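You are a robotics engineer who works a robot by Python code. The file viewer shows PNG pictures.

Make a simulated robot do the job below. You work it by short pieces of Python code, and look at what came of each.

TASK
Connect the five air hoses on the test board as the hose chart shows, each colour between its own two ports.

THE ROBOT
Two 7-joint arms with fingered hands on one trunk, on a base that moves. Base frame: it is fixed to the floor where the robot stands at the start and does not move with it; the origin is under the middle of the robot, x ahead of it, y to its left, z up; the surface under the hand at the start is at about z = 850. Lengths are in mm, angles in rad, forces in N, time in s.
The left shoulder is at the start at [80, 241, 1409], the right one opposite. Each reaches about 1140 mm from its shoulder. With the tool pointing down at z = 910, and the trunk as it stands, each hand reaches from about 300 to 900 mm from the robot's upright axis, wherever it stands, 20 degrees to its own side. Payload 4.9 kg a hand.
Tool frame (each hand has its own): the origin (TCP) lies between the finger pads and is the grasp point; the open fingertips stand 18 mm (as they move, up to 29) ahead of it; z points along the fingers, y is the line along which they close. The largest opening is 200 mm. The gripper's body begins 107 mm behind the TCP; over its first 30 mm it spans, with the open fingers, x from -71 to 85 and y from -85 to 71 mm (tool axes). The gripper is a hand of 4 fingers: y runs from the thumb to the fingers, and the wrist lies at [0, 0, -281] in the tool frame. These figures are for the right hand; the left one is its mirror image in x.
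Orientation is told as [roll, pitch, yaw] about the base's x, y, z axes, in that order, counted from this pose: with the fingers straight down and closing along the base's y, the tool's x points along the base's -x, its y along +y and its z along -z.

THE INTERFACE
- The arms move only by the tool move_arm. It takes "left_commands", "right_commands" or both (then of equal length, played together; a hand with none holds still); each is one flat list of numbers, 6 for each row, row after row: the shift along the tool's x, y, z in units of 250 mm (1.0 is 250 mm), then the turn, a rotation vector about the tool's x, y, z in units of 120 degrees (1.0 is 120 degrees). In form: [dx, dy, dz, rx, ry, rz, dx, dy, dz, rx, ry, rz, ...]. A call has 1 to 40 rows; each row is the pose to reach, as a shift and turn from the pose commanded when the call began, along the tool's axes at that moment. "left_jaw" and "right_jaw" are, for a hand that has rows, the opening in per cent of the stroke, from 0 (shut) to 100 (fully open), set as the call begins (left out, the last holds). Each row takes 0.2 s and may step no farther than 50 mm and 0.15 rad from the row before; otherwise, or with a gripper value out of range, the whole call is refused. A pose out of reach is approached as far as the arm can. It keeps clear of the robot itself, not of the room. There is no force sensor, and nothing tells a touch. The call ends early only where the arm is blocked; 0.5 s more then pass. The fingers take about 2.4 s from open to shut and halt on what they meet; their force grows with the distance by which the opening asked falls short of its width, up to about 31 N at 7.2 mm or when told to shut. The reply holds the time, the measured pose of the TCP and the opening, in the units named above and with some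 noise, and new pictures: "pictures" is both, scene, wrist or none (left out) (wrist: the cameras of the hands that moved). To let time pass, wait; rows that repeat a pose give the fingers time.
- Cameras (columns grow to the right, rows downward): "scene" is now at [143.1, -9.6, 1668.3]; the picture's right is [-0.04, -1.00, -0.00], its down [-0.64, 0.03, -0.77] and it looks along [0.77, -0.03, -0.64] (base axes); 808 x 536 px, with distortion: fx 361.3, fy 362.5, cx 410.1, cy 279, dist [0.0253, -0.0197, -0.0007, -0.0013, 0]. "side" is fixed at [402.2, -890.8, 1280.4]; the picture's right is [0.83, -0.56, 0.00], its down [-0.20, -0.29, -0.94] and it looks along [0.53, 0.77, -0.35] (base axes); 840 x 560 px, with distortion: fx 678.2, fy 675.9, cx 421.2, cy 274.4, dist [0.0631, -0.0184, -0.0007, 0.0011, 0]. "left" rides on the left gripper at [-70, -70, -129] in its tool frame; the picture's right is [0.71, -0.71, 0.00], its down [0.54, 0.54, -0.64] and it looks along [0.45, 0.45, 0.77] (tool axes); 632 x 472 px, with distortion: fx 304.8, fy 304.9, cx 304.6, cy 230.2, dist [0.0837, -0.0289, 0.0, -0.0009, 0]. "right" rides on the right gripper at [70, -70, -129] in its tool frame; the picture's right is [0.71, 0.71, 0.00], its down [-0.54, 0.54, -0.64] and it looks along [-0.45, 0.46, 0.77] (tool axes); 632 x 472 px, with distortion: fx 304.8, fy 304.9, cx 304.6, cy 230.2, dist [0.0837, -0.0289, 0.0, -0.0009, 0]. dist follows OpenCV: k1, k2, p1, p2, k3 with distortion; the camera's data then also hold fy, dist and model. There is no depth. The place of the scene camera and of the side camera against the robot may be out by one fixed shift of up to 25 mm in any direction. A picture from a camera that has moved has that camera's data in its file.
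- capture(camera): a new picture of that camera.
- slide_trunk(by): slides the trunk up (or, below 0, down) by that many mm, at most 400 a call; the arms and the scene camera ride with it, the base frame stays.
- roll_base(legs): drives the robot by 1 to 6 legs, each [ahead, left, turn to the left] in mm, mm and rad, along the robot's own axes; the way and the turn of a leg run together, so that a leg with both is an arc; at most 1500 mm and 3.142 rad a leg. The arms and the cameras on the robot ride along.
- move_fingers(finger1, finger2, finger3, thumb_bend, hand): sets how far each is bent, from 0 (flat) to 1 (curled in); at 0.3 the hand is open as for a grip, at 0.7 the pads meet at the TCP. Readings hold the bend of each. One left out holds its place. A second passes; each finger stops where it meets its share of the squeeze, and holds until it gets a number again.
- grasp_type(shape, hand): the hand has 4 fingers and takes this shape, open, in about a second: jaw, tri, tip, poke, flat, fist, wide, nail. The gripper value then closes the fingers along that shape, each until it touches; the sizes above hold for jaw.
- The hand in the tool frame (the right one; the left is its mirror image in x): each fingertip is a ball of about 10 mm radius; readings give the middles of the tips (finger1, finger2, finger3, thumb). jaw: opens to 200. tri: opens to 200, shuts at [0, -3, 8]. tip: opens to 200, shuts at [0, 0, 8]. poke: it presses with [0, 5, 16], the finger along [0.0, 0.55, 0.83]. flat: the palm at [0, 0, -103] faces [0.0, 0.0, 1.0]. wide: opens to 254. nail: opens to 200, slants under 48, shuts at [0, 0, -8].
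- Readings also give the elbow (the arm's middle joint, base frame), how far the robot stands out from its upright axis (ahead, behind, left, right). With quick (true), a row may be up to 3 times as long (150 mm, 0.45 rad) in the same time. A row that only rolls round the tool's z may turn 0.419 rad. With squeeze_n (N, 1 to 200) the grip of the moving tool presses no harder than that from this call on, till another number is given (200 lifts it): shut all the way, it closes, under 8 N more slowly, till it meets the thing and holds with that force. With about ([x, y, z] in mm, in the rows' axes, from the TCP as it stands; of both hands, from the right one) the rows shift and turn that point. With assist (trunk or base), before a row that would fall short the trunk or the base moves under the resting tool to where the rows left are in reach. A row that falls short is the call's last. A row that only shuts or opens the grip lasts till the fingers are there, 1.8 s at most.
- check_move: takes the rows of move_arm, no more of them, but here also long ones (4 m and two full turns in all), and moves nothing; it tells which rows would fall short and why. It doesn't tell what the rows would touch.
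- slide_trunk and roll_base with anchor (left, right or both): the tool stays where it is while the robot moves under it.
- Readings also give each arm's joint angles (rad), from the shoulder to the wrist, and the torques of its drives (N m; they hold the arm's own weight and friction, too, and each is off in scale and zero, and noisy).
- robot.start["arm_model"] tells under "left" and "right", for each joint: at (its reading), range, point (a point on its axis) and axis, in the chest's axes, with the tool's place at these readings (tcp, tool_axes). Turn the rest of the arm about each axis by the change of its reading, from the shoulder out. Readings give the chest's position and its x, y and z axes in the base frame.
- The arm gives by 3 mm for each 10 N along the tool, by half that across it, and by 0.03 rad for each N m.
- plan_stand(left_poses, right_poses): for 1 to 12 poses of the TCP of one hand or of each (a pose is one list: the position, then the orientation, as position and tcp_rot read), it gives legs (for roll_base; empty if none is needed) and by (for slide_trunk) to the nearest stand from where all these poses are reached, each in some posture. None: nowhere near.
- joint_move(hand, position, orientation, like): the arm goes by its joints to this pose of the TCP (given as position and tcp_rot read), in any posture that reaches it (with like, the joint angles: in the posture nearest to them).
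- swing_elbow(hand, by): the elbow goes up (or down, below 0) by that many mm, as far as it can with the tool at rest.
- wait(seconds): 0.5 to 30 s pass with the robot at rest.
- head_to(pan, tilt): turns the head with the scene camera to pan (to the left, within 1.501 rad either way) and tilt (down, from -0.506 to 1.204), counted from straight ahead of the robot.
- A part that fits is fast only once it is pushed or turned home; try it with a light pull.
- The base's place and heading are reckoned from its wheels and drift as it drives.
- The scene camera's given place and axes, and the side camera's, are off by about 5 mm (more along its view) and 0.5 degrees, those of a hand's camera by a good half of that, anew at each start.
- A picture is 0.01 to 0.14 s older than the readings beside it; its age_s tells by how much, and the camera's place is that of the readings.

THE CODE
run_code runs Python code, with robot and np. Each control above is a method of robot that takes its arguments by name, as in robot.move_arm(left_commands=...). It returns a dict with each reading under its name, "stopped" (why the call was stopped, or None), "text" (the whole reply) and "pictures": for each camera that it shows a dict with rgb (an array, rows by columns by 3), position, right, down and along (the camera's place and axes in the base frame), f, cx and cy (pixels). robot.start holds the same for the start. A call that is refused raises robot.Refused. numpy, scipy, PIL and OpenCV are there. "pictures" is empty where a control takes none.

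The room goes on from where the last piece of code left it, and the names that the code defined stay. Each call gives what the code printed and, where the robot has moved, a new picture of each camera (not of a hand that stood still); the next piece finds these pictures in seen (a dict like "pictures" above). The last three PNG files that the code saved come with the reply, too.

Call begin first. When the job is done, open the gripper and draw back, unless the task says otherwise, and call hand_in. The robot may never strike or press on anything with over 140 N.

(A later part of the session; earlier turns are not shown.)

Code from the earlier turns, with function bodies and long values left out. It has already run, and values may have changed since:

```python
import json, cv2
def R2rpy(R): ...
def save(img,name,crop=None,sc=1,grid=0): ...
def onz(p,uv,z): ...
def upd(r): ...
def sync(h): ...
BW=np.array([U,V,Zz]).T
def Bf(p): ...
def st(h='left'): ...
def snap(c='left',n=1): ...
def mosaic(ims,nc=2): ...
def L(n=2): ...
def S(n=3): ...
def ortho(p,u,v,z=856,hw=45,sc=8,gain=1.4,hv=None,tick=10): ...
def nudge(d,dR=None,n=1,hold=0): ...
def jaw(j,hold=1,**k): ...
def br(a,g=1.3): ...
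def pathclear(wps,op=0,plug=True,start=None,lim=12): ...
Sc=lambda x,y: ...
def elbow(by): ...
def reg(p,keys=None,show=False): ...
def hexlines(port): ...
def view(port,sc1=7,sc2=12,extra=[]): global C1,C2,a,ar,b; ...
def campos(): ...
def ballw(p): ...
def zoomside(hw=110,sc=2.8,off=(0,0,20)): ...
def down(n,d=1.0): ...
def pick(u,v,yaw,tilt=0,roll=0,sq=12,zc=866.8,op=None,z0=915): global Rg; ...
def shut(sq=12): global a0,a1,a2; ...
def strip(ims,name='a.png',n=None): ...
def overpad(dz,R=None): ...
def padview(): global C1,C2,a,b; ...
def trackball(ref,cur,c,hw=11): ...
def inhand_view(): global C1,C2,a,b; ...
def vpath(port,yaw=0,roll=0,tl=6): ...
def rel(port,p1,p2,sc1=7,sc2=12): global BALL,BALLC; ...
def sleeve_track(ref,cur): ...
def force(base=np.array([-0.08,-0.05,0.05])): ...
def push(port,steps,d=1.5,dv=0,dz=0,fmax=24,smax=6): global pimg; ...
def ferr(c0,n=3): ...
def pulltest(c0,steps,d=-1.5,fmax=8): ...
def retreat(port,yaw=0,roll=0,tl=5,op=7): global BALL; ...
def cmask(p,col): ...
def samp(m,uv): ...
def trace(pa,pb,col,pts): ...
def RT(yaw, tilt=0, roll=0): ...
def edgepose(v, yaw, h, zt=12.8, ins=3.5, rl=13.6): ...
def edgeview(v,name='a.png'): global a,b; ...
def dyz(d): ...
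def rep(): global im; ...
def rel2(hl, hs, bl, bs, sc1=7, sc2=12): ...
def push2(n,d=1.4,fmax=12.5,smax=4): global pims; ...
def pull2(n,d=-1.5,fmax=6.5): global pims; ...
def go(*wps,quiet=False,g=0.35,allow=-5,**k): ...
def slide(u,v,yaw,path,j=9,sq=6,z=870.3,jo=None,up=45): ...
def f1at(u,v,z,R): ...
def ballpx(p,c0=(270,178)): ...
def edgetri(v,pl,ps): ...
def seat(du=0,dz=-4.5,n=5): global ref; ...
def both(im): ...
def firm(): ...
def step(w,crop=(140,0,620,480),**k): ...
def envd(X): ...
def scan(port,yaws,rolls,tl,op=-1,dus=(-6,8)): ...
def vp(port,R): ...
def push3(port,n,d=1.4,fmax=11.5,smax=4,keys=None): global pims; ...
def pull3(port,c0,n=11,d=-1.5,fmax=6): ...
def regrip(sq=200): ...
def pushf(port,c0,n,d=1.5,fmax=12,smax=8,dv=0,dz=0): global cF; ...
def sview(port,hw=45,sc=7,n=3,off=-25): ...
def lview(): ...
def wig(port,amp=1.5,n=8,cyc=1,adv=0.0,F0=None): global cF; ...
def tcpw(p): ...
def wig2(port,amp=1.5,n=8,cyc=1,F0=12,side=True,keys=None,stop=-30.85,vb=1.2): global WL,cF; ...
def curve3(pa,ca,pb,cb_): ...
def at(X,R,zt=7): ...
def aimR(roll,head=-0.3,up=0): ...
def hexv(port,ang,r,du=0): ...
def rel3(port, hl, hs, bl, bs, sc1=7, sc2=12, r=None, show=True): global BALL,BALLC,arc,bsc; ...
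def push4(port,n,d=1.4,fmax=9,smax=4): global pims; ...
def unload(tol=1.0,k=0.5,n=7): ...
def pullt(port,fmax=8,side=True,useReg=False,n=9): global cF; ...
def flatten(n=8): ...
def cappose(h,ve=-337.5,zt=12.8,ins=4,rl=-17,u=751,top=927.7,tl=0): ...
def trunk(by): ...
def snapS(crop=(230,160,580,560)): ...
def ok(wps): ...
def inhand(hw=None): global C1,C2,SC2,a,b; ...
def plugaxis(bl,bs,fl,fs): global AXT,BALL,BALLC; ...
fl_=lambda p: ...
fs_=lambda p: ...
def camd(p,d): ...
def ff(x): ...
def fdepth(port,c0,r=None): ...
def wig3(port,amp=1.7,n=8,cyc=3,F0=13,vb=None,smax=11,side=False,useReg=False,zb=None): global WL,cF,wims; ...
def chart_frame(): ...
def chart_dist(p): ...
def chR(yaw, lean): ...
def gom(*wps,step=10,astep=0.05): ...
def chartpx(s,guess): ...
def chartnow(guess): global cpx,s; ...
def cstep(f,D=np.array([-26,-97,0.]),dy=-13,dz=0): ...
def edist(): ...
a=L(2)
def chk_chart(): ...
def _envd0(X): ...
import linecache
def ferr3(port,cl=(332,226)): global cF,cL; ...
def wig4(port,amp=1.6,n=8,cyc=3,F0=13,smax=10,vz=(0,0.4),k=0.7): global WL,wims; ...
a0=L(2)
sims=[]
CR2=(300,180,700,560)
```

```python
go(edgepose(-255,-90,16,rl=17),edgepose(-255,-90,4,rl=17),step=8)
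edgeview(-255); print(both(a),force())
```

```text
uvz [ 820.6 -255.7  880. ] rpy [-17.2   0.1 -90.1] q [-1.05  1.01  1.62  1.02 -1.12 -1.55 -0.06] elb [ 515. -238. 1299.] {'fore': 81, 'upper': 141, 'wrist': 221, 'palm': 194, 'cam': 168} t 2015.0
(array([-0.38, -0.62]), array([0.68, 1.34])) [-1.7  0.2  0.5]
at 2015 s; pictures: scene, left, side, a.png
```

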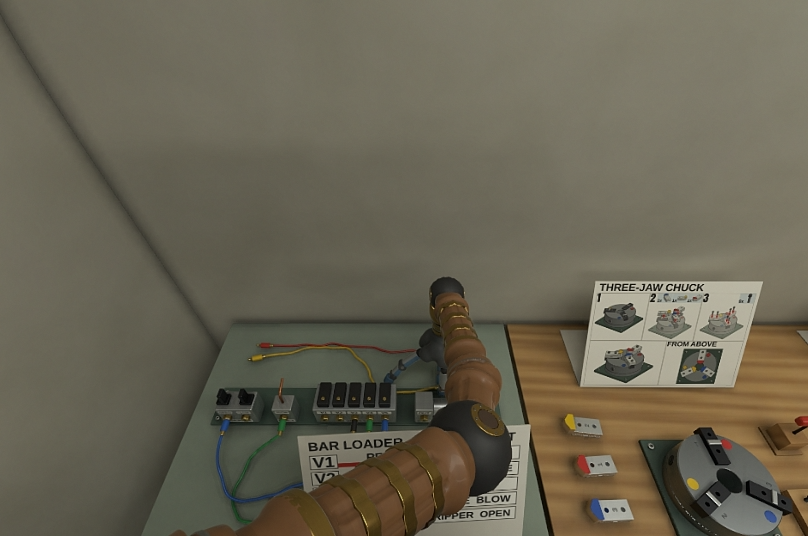

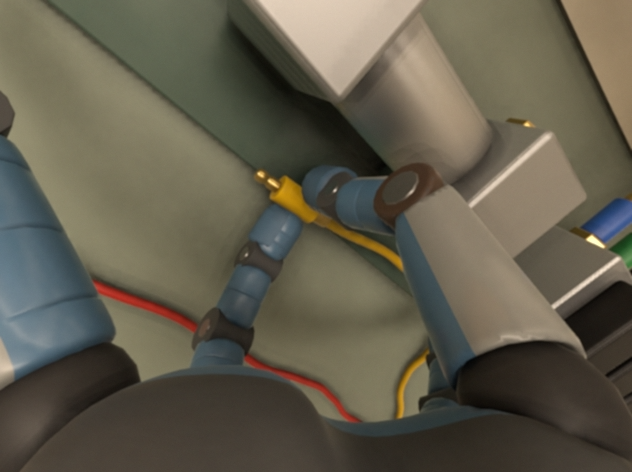

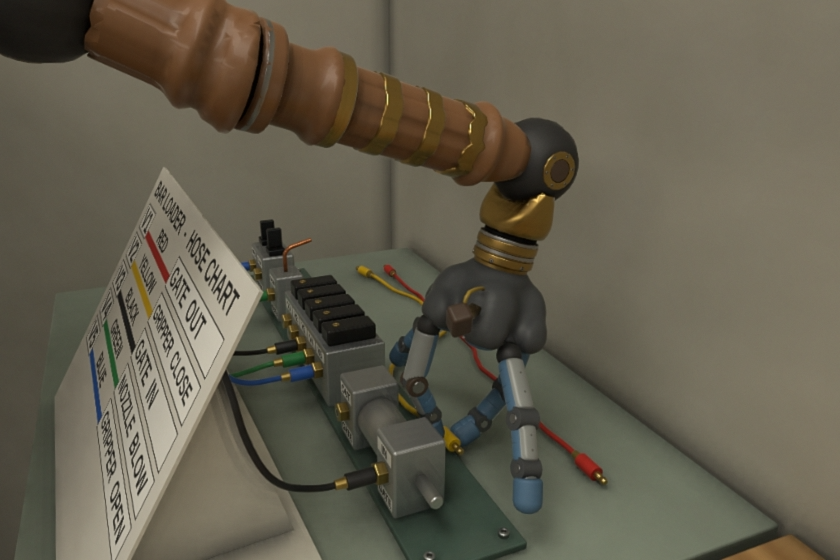

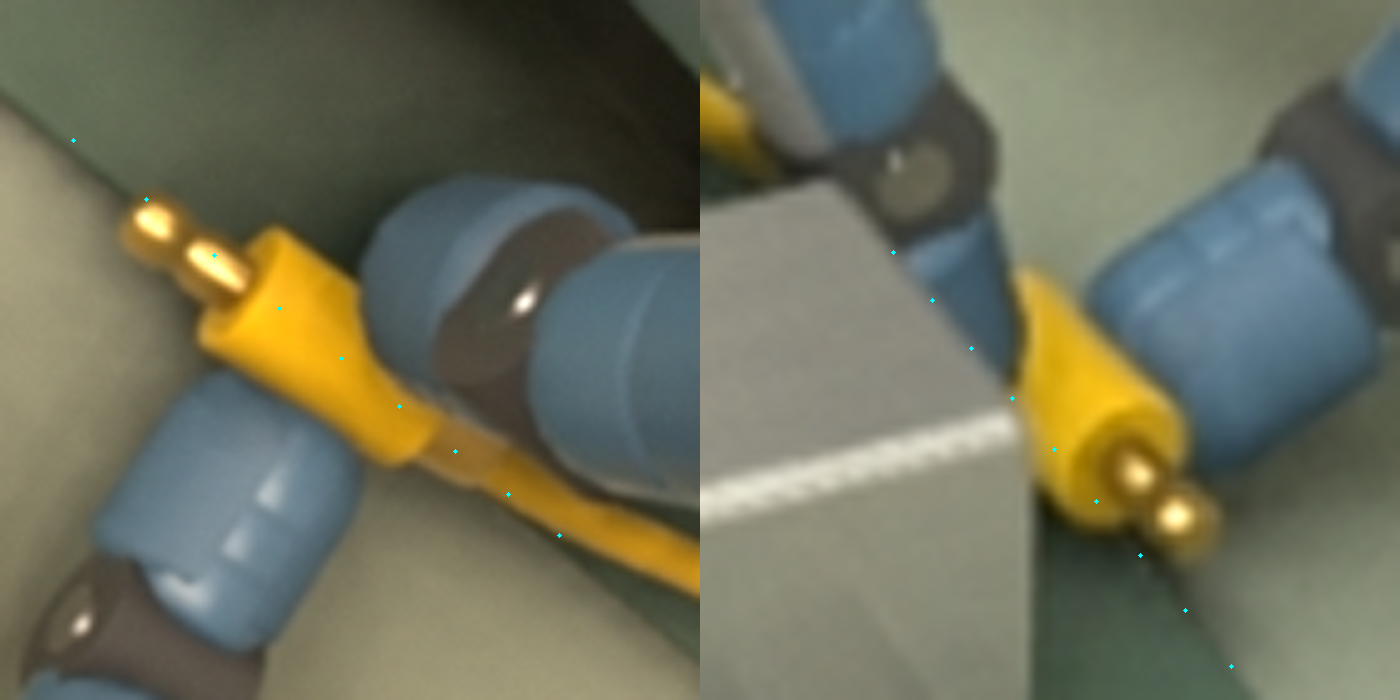

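```python
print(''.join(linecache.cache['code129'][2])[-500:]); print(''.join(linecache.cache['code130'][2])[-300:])
cb=(261,176)
ims=seat(du=1.5,dz=-4,n=7)
```

```text
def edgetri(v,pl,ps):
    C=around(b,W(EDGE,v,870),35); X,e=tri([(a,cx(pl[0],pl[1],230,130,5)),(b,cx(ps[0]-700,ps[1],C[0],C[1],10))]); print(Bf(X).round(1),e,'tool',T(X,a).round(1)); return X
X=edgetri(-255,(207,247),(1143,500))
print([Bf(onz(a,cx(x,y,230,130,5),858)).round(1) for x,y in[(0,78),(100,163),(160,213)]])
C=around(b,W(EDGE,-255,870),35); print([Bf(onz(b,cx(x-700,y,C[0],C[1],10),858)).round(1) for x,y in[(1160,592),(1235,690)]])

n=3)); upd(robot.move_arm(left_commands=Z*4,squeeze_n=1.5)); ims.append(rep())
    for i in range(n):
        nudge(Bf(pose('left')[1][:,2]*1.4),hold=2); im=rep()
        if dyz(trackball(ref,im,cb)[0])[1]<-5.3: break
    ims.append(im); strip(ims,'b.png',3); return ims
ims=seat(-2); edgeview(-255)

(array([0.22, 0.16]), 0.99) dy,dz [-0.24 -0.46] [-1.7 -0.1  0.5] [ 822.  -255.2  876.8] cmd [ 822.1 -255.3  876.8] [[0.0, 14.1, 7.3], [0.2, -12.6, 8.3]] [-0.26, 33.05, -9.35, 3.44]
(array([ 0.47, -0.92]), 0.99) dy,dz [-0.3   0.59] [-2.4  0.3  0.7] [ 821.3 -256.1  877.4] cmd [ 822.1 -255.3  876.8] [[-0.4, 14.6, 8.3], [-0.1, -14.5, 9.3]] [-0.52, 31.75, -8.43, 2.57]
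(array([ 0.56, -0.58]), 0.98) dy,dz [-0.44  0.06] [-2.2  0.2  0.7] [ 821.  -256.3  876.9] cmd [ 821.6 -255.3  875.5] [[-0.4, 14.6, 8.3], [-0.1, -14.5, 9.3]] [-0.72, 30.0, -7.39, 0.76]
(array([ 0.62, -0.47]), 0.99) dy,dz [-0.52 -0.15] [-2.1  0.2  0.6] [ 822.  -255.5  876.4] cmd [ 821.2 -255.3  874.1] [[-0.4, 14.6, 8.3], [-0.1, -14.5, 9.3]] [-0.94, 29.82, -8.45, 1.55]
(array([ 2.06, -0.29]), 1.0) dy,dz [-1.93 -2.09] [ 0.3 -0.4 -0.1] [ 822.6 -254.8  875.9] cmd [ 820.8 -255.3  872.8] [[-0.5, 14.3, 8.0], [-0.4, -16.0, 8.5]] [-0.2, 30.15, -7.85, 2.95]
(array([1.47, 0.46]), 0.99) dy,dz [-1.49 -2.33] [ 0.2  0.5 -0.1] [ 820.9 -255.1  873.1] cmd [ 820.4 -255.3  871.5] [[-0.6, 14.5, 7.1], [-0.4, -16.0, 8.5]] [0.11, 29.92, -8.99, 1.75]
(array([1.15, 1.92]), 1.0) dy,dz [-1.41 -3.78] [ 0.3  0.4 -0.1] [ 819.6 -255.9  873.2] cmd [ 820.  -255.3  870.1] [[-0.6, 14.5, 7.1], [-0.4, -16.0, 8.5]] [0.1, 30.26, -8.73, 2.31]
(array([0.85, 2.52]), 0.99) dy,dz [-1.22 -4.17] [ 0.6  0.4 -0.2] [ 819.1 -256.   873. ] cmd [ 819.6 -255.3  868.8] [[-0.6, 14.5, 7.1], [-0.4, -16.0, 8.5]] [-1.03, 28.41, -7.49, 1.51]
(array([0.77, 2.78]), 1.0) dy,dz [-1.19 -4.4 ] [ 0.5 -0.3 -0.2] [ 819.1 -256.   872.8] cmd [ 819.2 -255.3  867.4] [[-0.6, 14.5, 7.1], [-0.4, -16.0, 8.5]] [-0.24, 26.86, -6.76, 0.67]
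at 2023 s; pictures: scene, left, side, b.png
```

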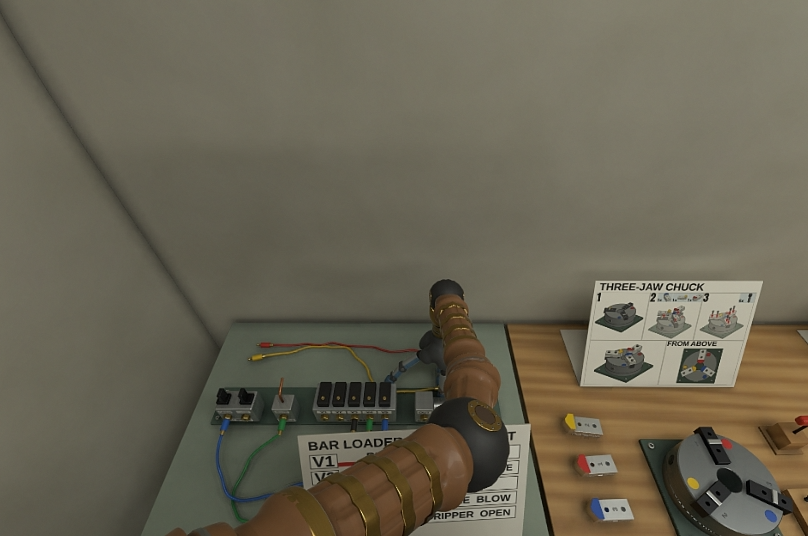

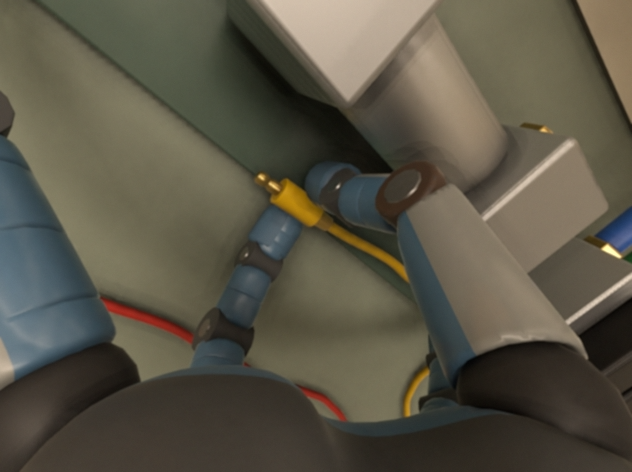

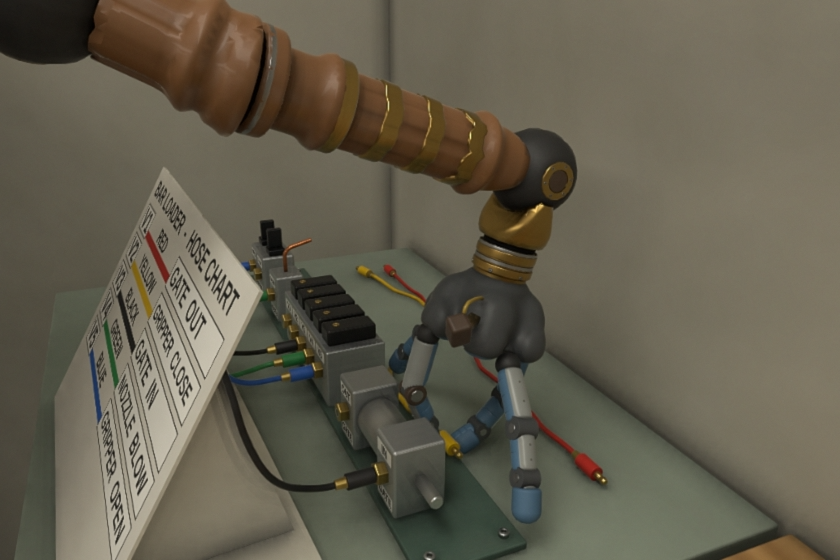

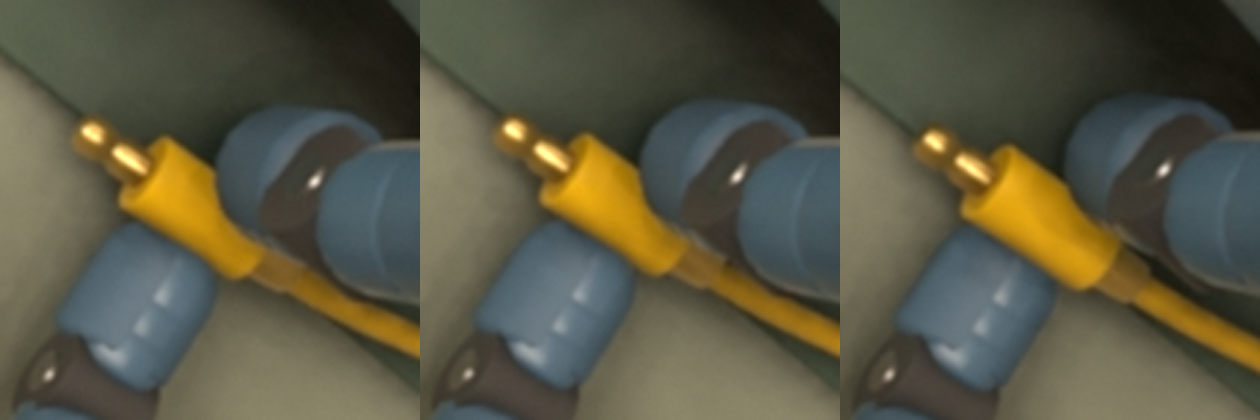

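```python
nudge((0,0,2.0),hold=1); firm()
go(((850,-265,945),RT(-90,0,0)),step=12)
inhand()
```

```text
w 10.5 [0.18, 0.69, 0.18, 0.68] [[-127.8, -0.3, -1.6], [-0.9, 13.1, 6.9], [128.6, -0.1, -1.1], [0.0, -12.7, 8.4]]
(array([-0.5 , -3.72]), array([-13.74, -26.94]))
(array([-0.11, -3.13]), array([ -5.98, -13.52]))
[0.0, 0.69, 0.04, 0.68] [[-140.0, 0.0, -9.9], [0.2, 13.7, 8.2], [140.6, 0.0, -9.8], [0.0, -12.7, 8.4]]
(array([-0.09, -3.08]), array([-16.5 , -30.22]))
uvz [ 850.4 -266.9  944.7] rpy [ -0.1  -0.1 -90.1] q [-1.27  1.03  1.61  1.37 -1.04 -1.43 -0.15] elb [ 443. -284. 1306.] {'fore': 100, 'upper': 191, 'wrist': 189, 'palm': 164, 'cam': 139} t 2033.8
(445, 342, 515, 412) 10.0
at 2034 s; pictures: scene, left, side, a.png
```

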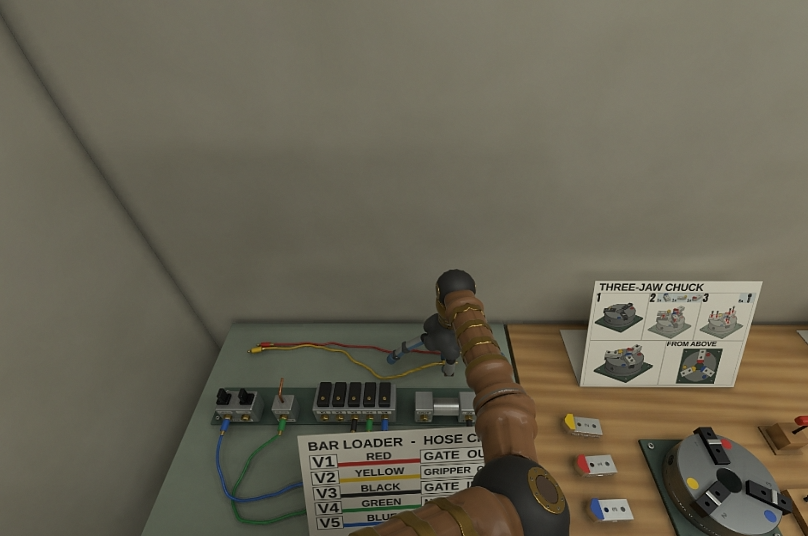

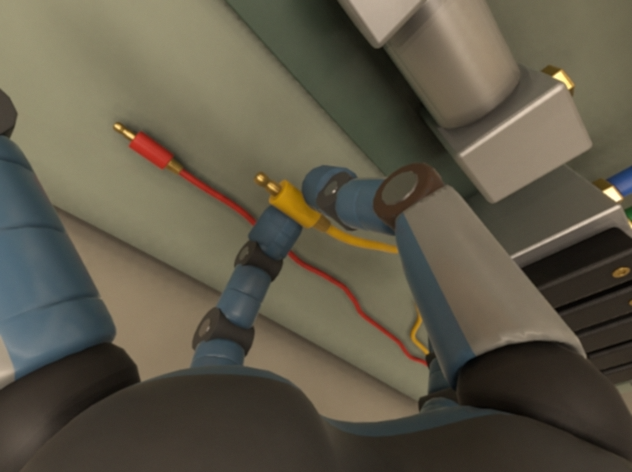

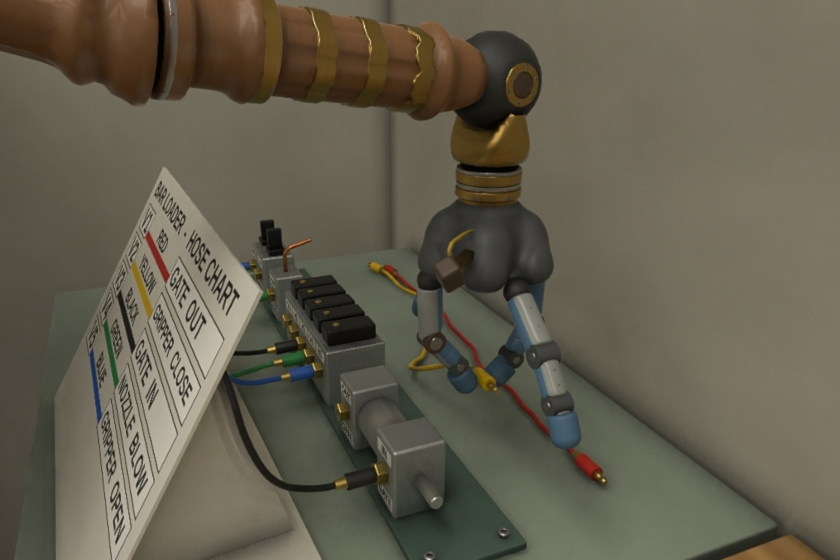

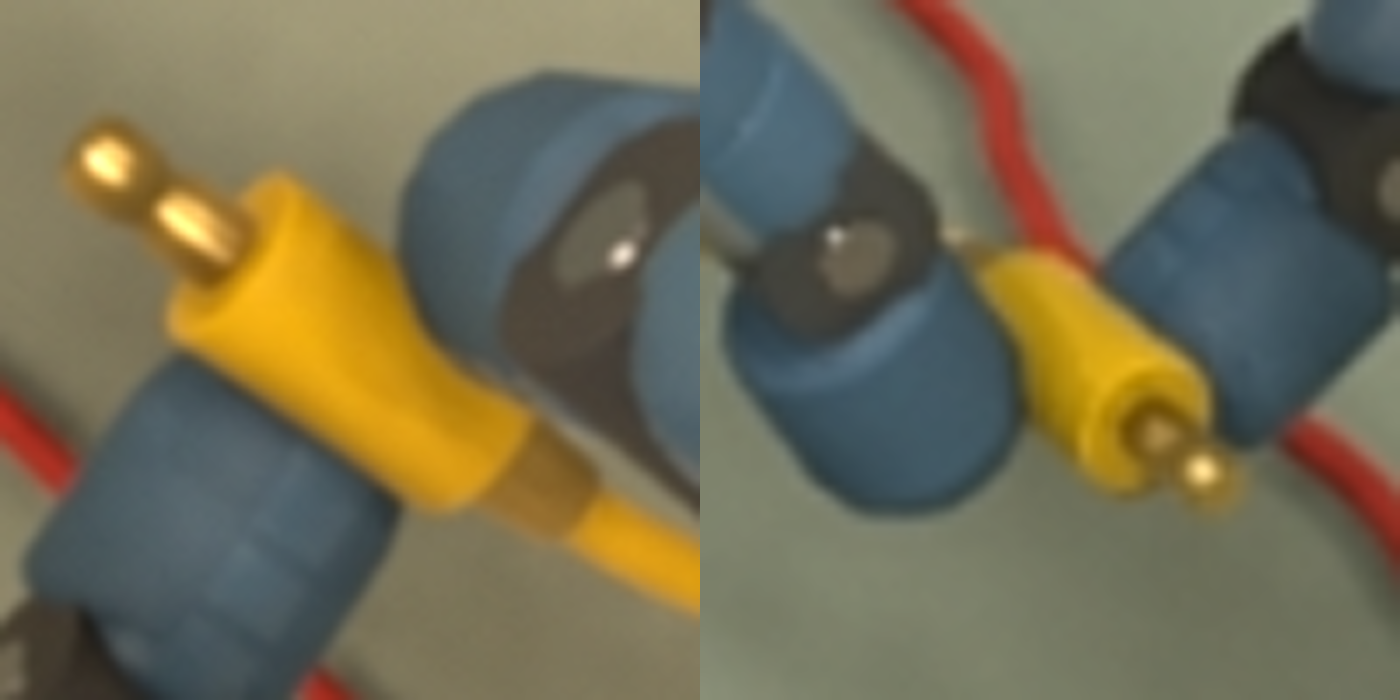

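```python
plugaxis((116,170),(1206,478),(540,480),(1003,280))
s=S(3); print('far yellow',Bf(onz(s,(376,267),857)).round(),'red',Bf(onz(s,(391,271),857)).round())
save(s,'a.png',crop=(340,240,480,400),sc=6,grid=20)
scan('V2',(0,-2),(0,4,8,10,12),0)
```

```text
[-27.88   3.68   9.33] [0.4, 0.4]
[16.68  2.06 10.42] [1.0, 1.0]
len 44.6
pitch(up+) 1.4 yaw(+y) 2.1
far yellow [941. 278. 857.] red [958. 248. 857.]
0 0 {'f1-sol': -2.3, 'pinch-nbV3': 0.5}
0 4 {'f1-sol': -2.2, 'pinch-nbV3': 1.8}
0 8 {'f1-sol': -2.3, 'pinch-nbV3': 3.1}
0 10 {'f1-sol': -2.5, 'pinch-nbV3': 3.8}
0 12 {'f1-sol': -2.7, 'pinch-nbV3': 4.5}
-2 0 {'f1-sol': -2.4, 'pinch-nbV3': 1.1}
-2 4 {'f1-sol': -2.2, 'pinch-nbV3': 2.7}
-2 8 {'f1-sol': -2.3, 'pinch-nbV3': 4.0}
-2 10 {'f1-sol': -2.3, 'pinch-nbV3': 4.7}
-2 12 {'f1-sol': -2.5, 'pinch-nbV3': 5.4}
at 2034 s; pictures: a.png
```

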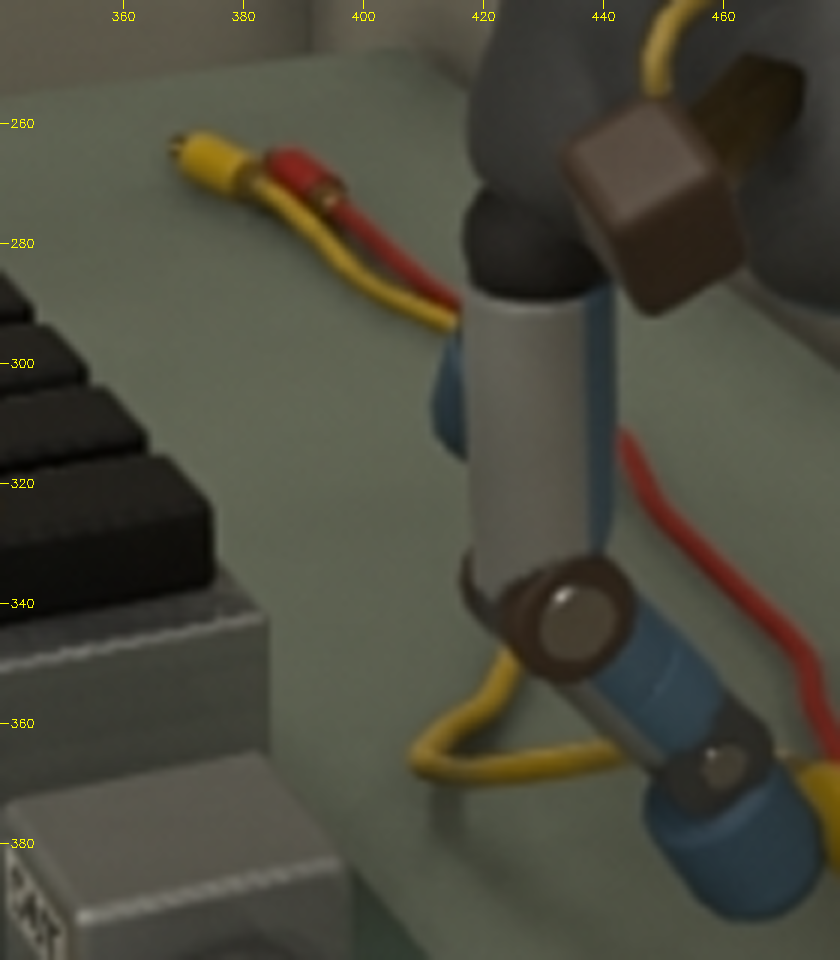

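```python
ref=L(2); cb=(262,179); cf=(322,224)
R9=RT(-90,0,0); sims=[]; CR2=(240,60,600,460)
step(((850,-265,1020),R9),crop=CR2,step=14)
trunk(100); snapS(CR2)
ok([((845,-170,1260),R9),((825,-50,1360),R9),((800,60,1410),R9)])
step(((845,-170,1260),R9),crop=CR2,step=12)
s=S(2); save(mosaic(sims,3),'a.png'); save(s,'b.png',crop=(330,220,490,380),sc=5,grid=20)
```

```text
(array([-0.24, -0.06]), array([-1.57, -3.22])) [-0.8 -0.  -0. ] {'fore': 150, 'upper': 217, 'wrist': 197, 'palm': 160, 'cam': 134} [ 435. -304. 1334.]
trunk 100 [ 849.6 -265.2 1119.2] None
[[845, -170, 1260], [825, -50, 1360], [800, 60, 1410]] every row is in reach
(array([0.47, 0.15]), array([0.19, 0.4 ])) [-0.1  0.3 -0. ] {'fore': 331, 'upper': 329, 'wrist': 341, 'palm': 282, 'cam': 288} [ 461. -314. 1480.]
at 2041 s; pictures: scene, right, left, side, a.png, b.png
```

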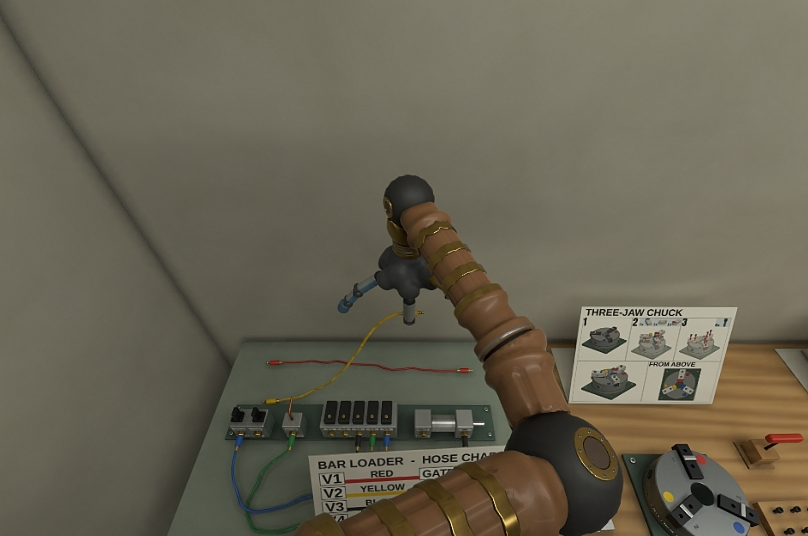

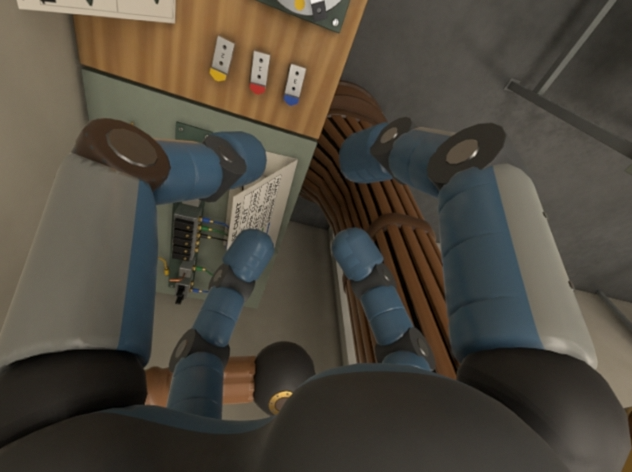

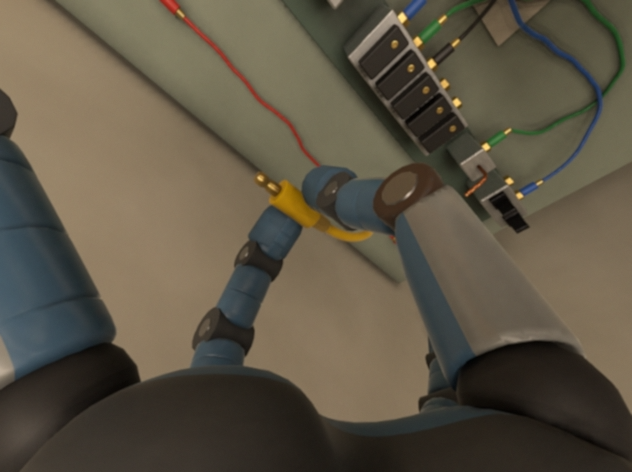

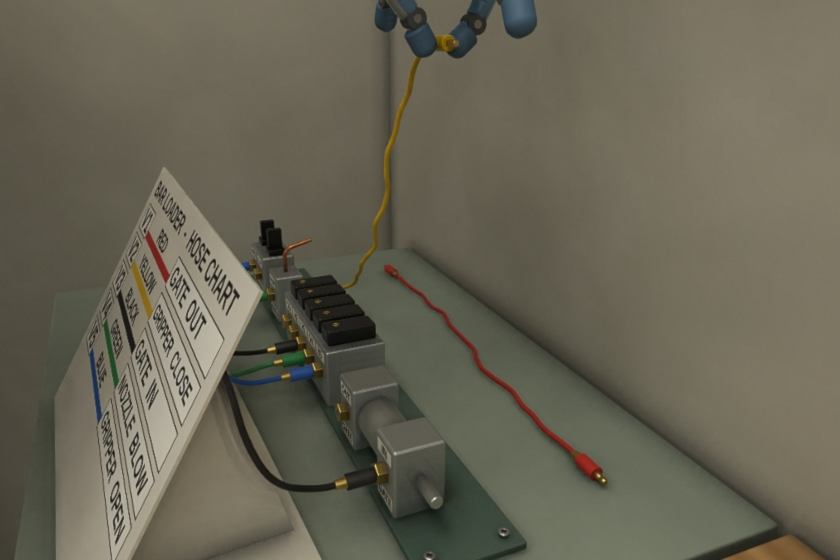

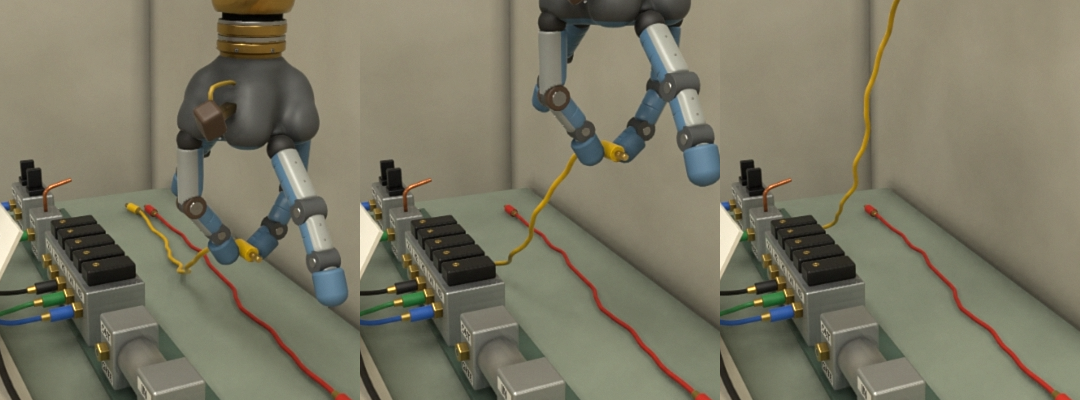

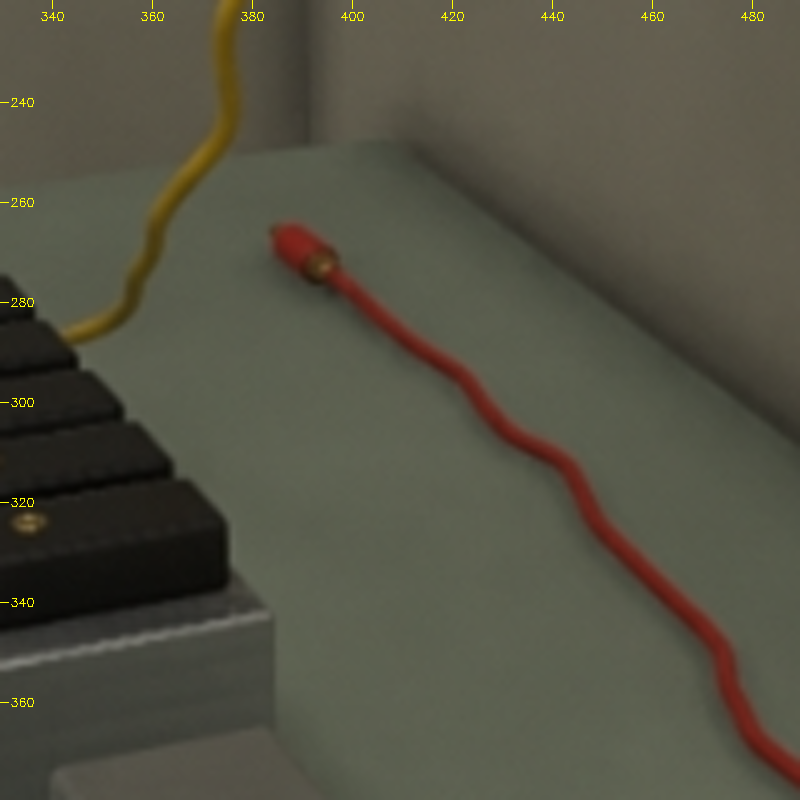

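```python
sc_=snap('scene',1); print(Bf(onz(sc_,(271,402),857)).round())
R2=aimR(8,head=0,up=0); print(np.degrees(R2rpy(BW.T@R2)).round(1))
wps=[((880,-170,1170),R9),((870,-120,1080),RT(-80,0,0)),((830,-60,1040),RT(-55,0,0)),((795,-20,1015),RT(-28,0,4))]
ok(wps+vp('V2',R2)); pathclear(wps+vp('V2',R2),lim=8)
sims=[]; cs=[]
for w in wps[:3]:
    step(w,crop=(170,100,530,460),step=12); cs.append(br(snap('scene',1)['rgb'][300:536,180:540],1.4))
save(np.vstack([mosaic(sims,3),mosaic(cs,3)]),'a.png',sc=1.3)
```

```text
[830. 237. 857.]
[-8.   1.1 -2.3]
[[880, -170, 1170], [870, -120, 1080], [830, -60, 1040], [795, -20, 1015], [735.0, -1.0, 996.0], [720.0, -1.0, 984.0], [706.0, -1.0, 974.0], [699.0, -1.0, 960.0], [695.0, -1.0, 944.0], [689.0, -1.0, 933.0], [685.0, -1.0, 920.0], [685.0, -1.0, 911.0], [685.0, -1.0, 906.0]] every row is in reach
[ 880 -170 1170] {}
[ 870 -120 1080] {}
[ 830  -60 1040] {}
[ 795  -20 1015] {}
[735.2  -0.9 995.9] {}
[720.2  -0.9 983.9] {}
[706.2  -0.9 973.9] {}
[699.2  -0.9 959.9] {'nip-sol': 4.5}
[695.2  -0.9 943.9] {'nip-valve': 5.8, 'nip-sol': 6.1}
[689.2  -0.9 932.9] {'nip-valve': 5.3}
[684.7  -0.9 919.9] {'f1-sol': 6.2}
[684.7  -0.9 910.9] {'f1-sol': 1.2, 'pinch-nbV3': 7.5}
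[684.7  -0.9 905.9] {'f1-sol': -1.9, 'pinch-nbV3': 5.0, 'f1-valve': 7.3}
(array([ 0.05, -0.18]), array([0.4 , 0.77])) [ 0.2 -0.   0. ] {'fore': 280, 'upper': 290, 'wrist': 301, 'palm': 249, 'cam': 239} [ 481. -292. 1448.]
(array([-0.03,  0.31]), array([1.84, 2.56])) [-0.6  0.5 -0. ] {'fore': 223, 'upper': 255, 'wrist': 245, 'palm': 201, 'cam': 192} [ 482. -266. 1410.]
(array([-0.39, -0.34]), array([-2.15, -3.68])) [-1.   0.5 -0. ] {'fore': 195, 'upper': 248, 'wrist': 196, 'palm': 155, 'cam': 181} [ 477. -265. 1395.]
at 2048 s; pictures: scene, left, side, a.png
```

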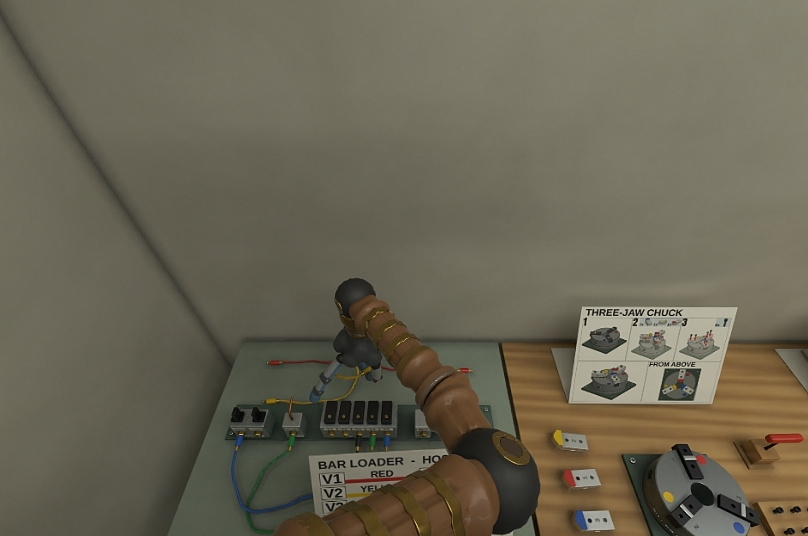

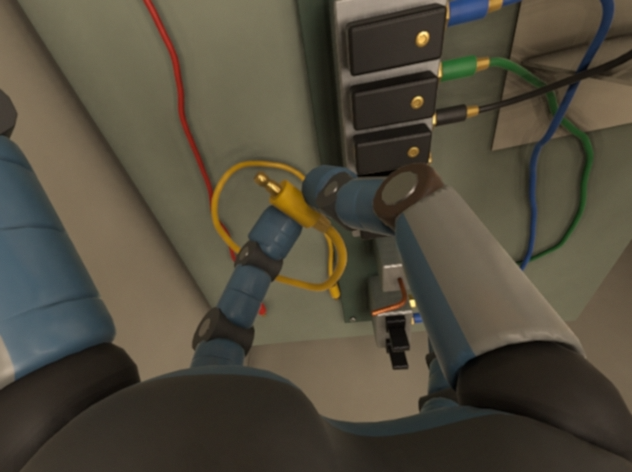

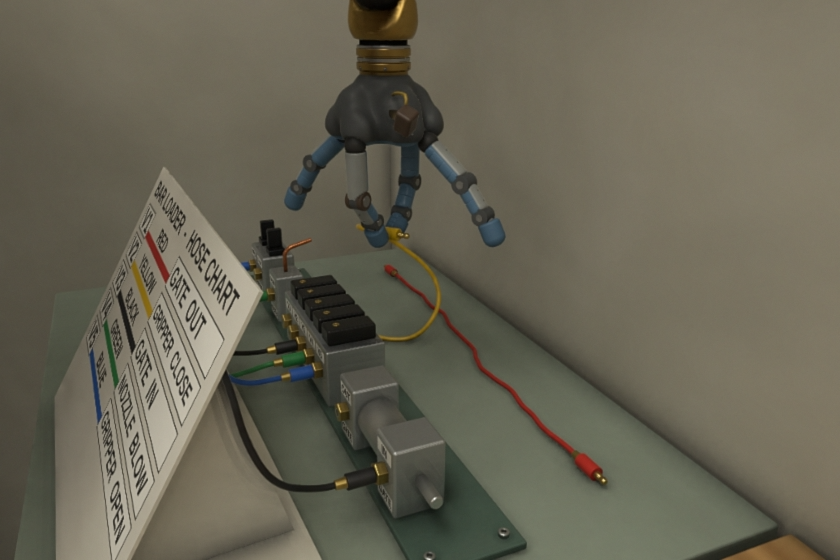

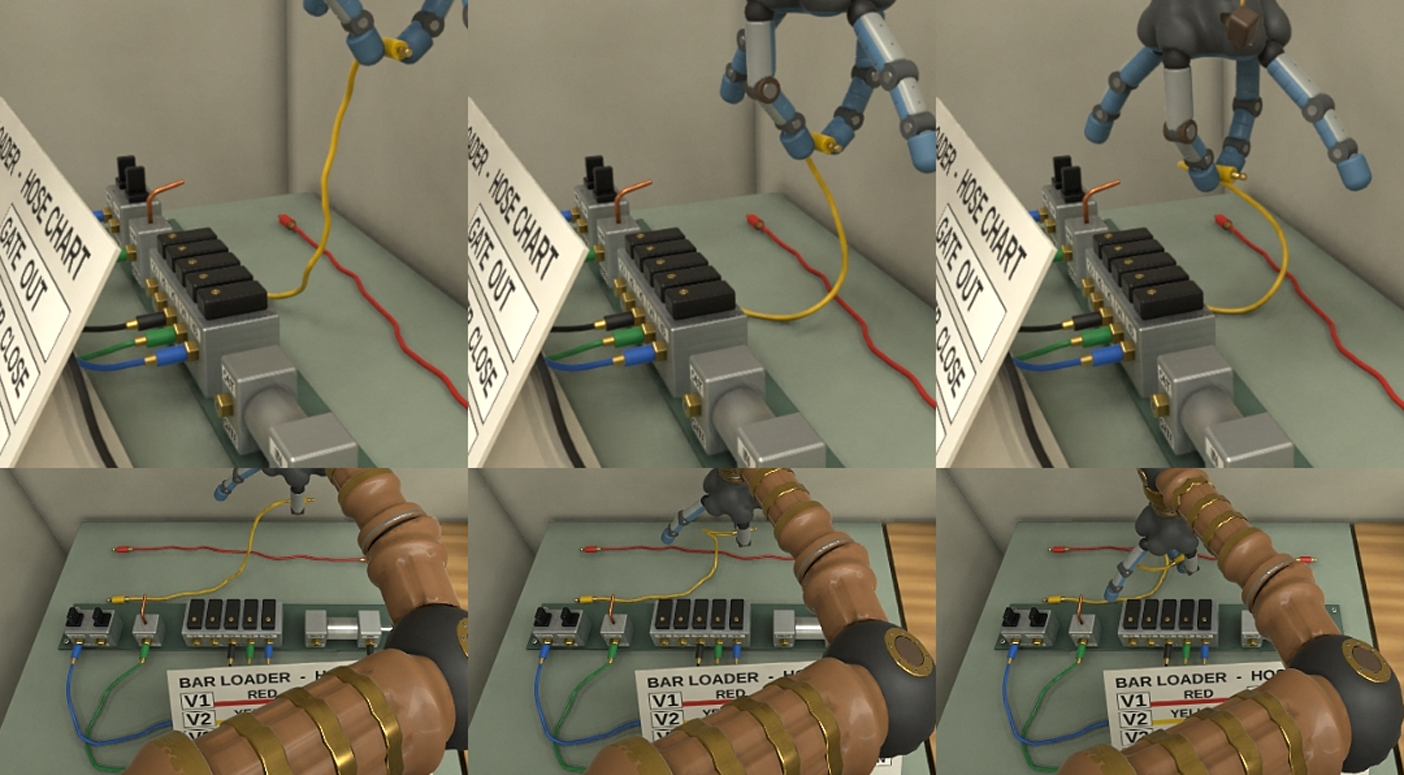

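```python
sims=[]; cs=[]; pth=vp('V2',R2)
for w in [wps[3],((765,-5,1005),RT(-10,0,7)),pth[0]]:
    step(w,crop=(170,100,530,460),step=12); cs.append(br(snap('scene',1)['rgb'][300:536,180:540],1.4))
chk_chart()
save(np.vstack([mosaic(sims,3),mosaic(cs,3)]),'a.png',sc=1.3); save(L(2),'b.png',sc=1.6)
```

```text
(array([-0.55, -0.43]), array([-1.76, -2.68])) [-0.7 -0.7  0.1] {'fore': 183, 'upper': 247, 'wrist': 162, 'palm': 123, 'cam': 195} [ 496. -259. 1407.]
(array([-0.76, -0.85]), array([-1.65, -2.14])) [-0.4 -0.9  0.1] {'fore': 169, 'upper': 253, 'wrist': 128, 'palm': 90, 'cam': 191} [ 506. -258. 1421.]
(array([-0.79, -1.27]), array([-11.24, -16.81])) [-1.1 -1.2  0.2] {'fore': 154, 'upper': 260, 'wrist': 98, 'palm': 61, 'cam': 172} [ 500. -267. 1424.]
chart [[163.3000030517578, 166.0], [259.0, 291.0]] [ 597.   35. 1116.] [ 619. -388. 1116.]
at 2054 s; pictures: scene, left, side, a.png, b.png
```

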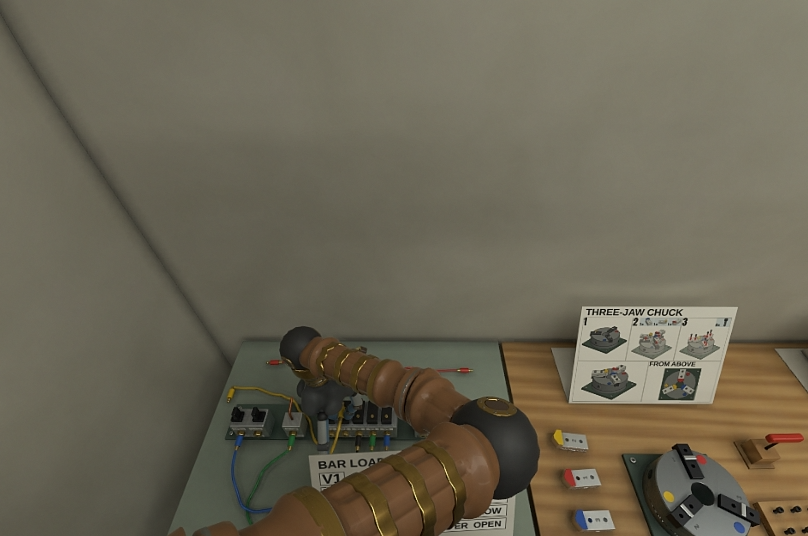

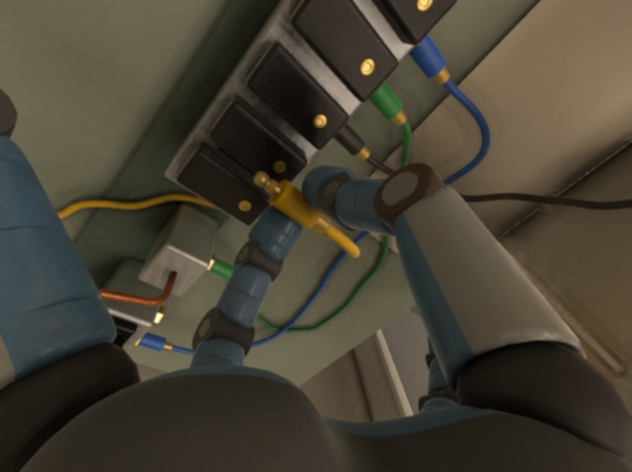

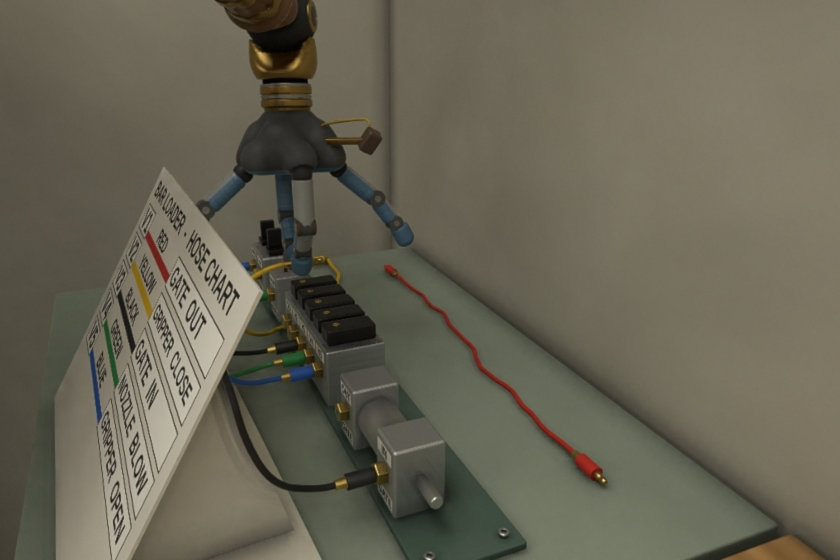

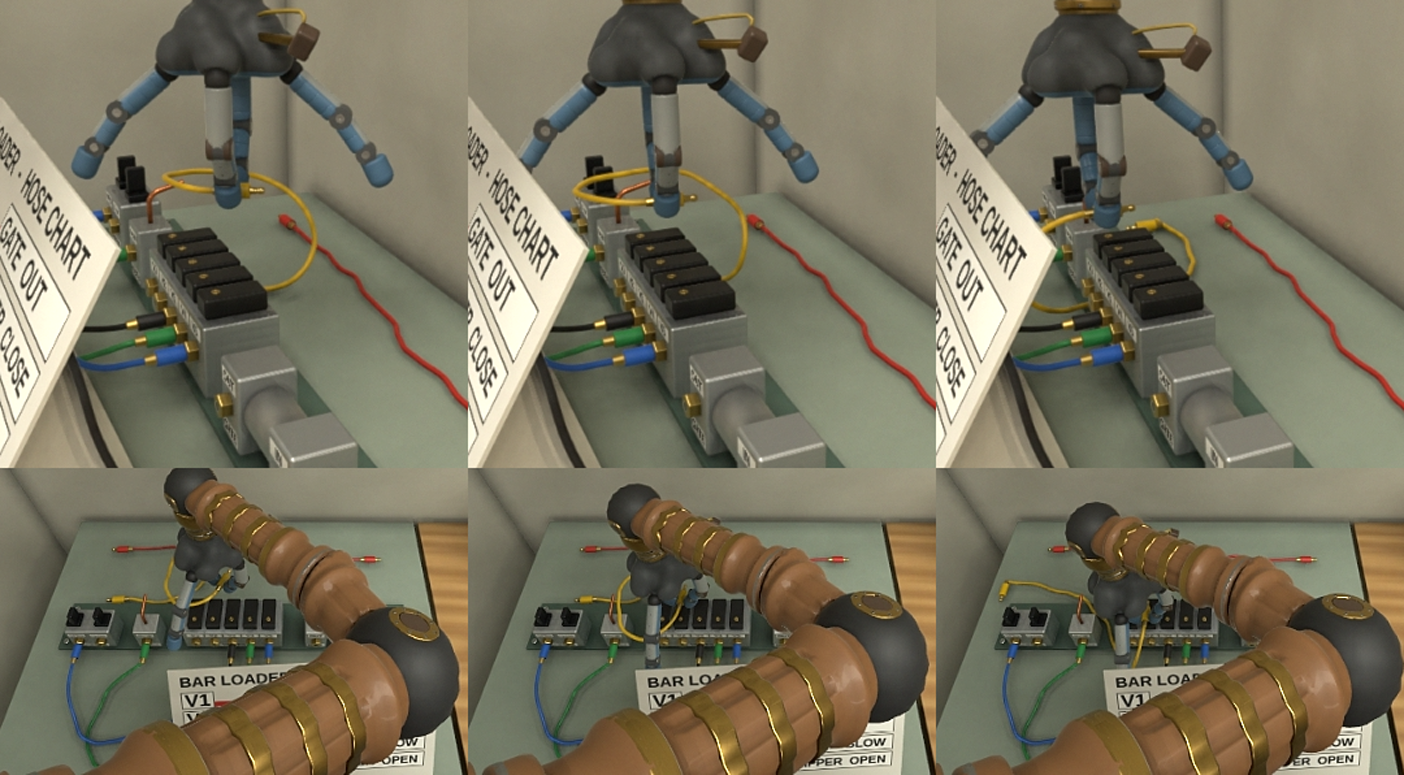

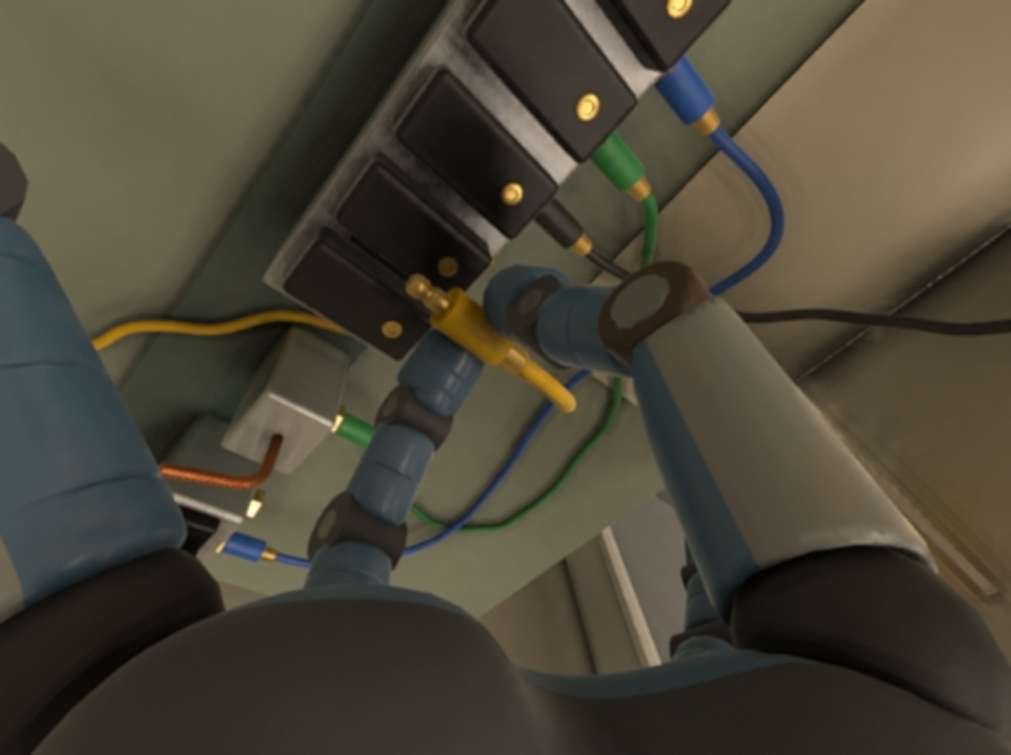

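```python
sims=[]; cs=[]
for w in pth[1:6]:
    step(w,crop=(170,190,440,460),step=10); cs.append(br(snap('scene',1)['rgb'][330:536,180:450],1.4))
chk_chart(); st()
save(np.vstack([mosaic(sims,5),mosaic(cs,5)]),'a.png',sc=1.1); save(L(2),'b.png',sc=1.6)
```

```text
(array([-0.52, -0.81]), array([-1.03, -0.9 ])) [-0.4 -1.   0.1] {'fore': 135, 'upper': 257, 'wrist': 79, 'palm': 46, 'cam': 156} [ 493. -266. 1416.]
(array([-1.37, -2.28]), array([-4.18, -6.27])) [-0.3 -1.1  0.2] {'fore': 121, 'upper': 256, 'wrist': 64, 'palm': 32, 'cam': 142} [ 488. -270. 1417.]
(array([-1.09, -1.6 ]), array([-2.01, -2.53])) [-0.2 -0.8  0.1] {'fore': 106, 'upper': 251, 'wrist': 56, 'palm': 31, 'cam': 137} [ 481. -266. 1406.]
(array([-1.45, -2.36]), array([-2.91, -4.06])) [-0.9 -1.1  0.2] {'fore': 92, 'upper': 247, 'wrist': 53, 'palm': 33, 'cam': 137} [ 483. -262. 1400.]
(array([-0.16,  0.18]), array([-2.24, -2.93])) [-0.7 -0.9  0.1] {'fore': 79, 'upper': 244, 'wrist': 46, 'palm': 33, 'cam': 134} [ 479. -262. 1396.]
chart [[163.3000030517578, 166.10000610351562], [259.0, 291.0]] [ 597.   34. 1116.] [ 619. -388. 1116.]
uvz [688.6   0.7 933.1] rpy [-8.1  1.2 -2.1] q [-1.13  1.06  2.23  1.84 -0.8  -1.31  0.48] elb [ 479. -262. 1396.] {'fore': 79, 'upper': 244, 'wrist': 46, 'palm': 33, 'cam': 134} t 2058.1
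at 2058 s; pictures: scene, left, side, a.png, b.png
```

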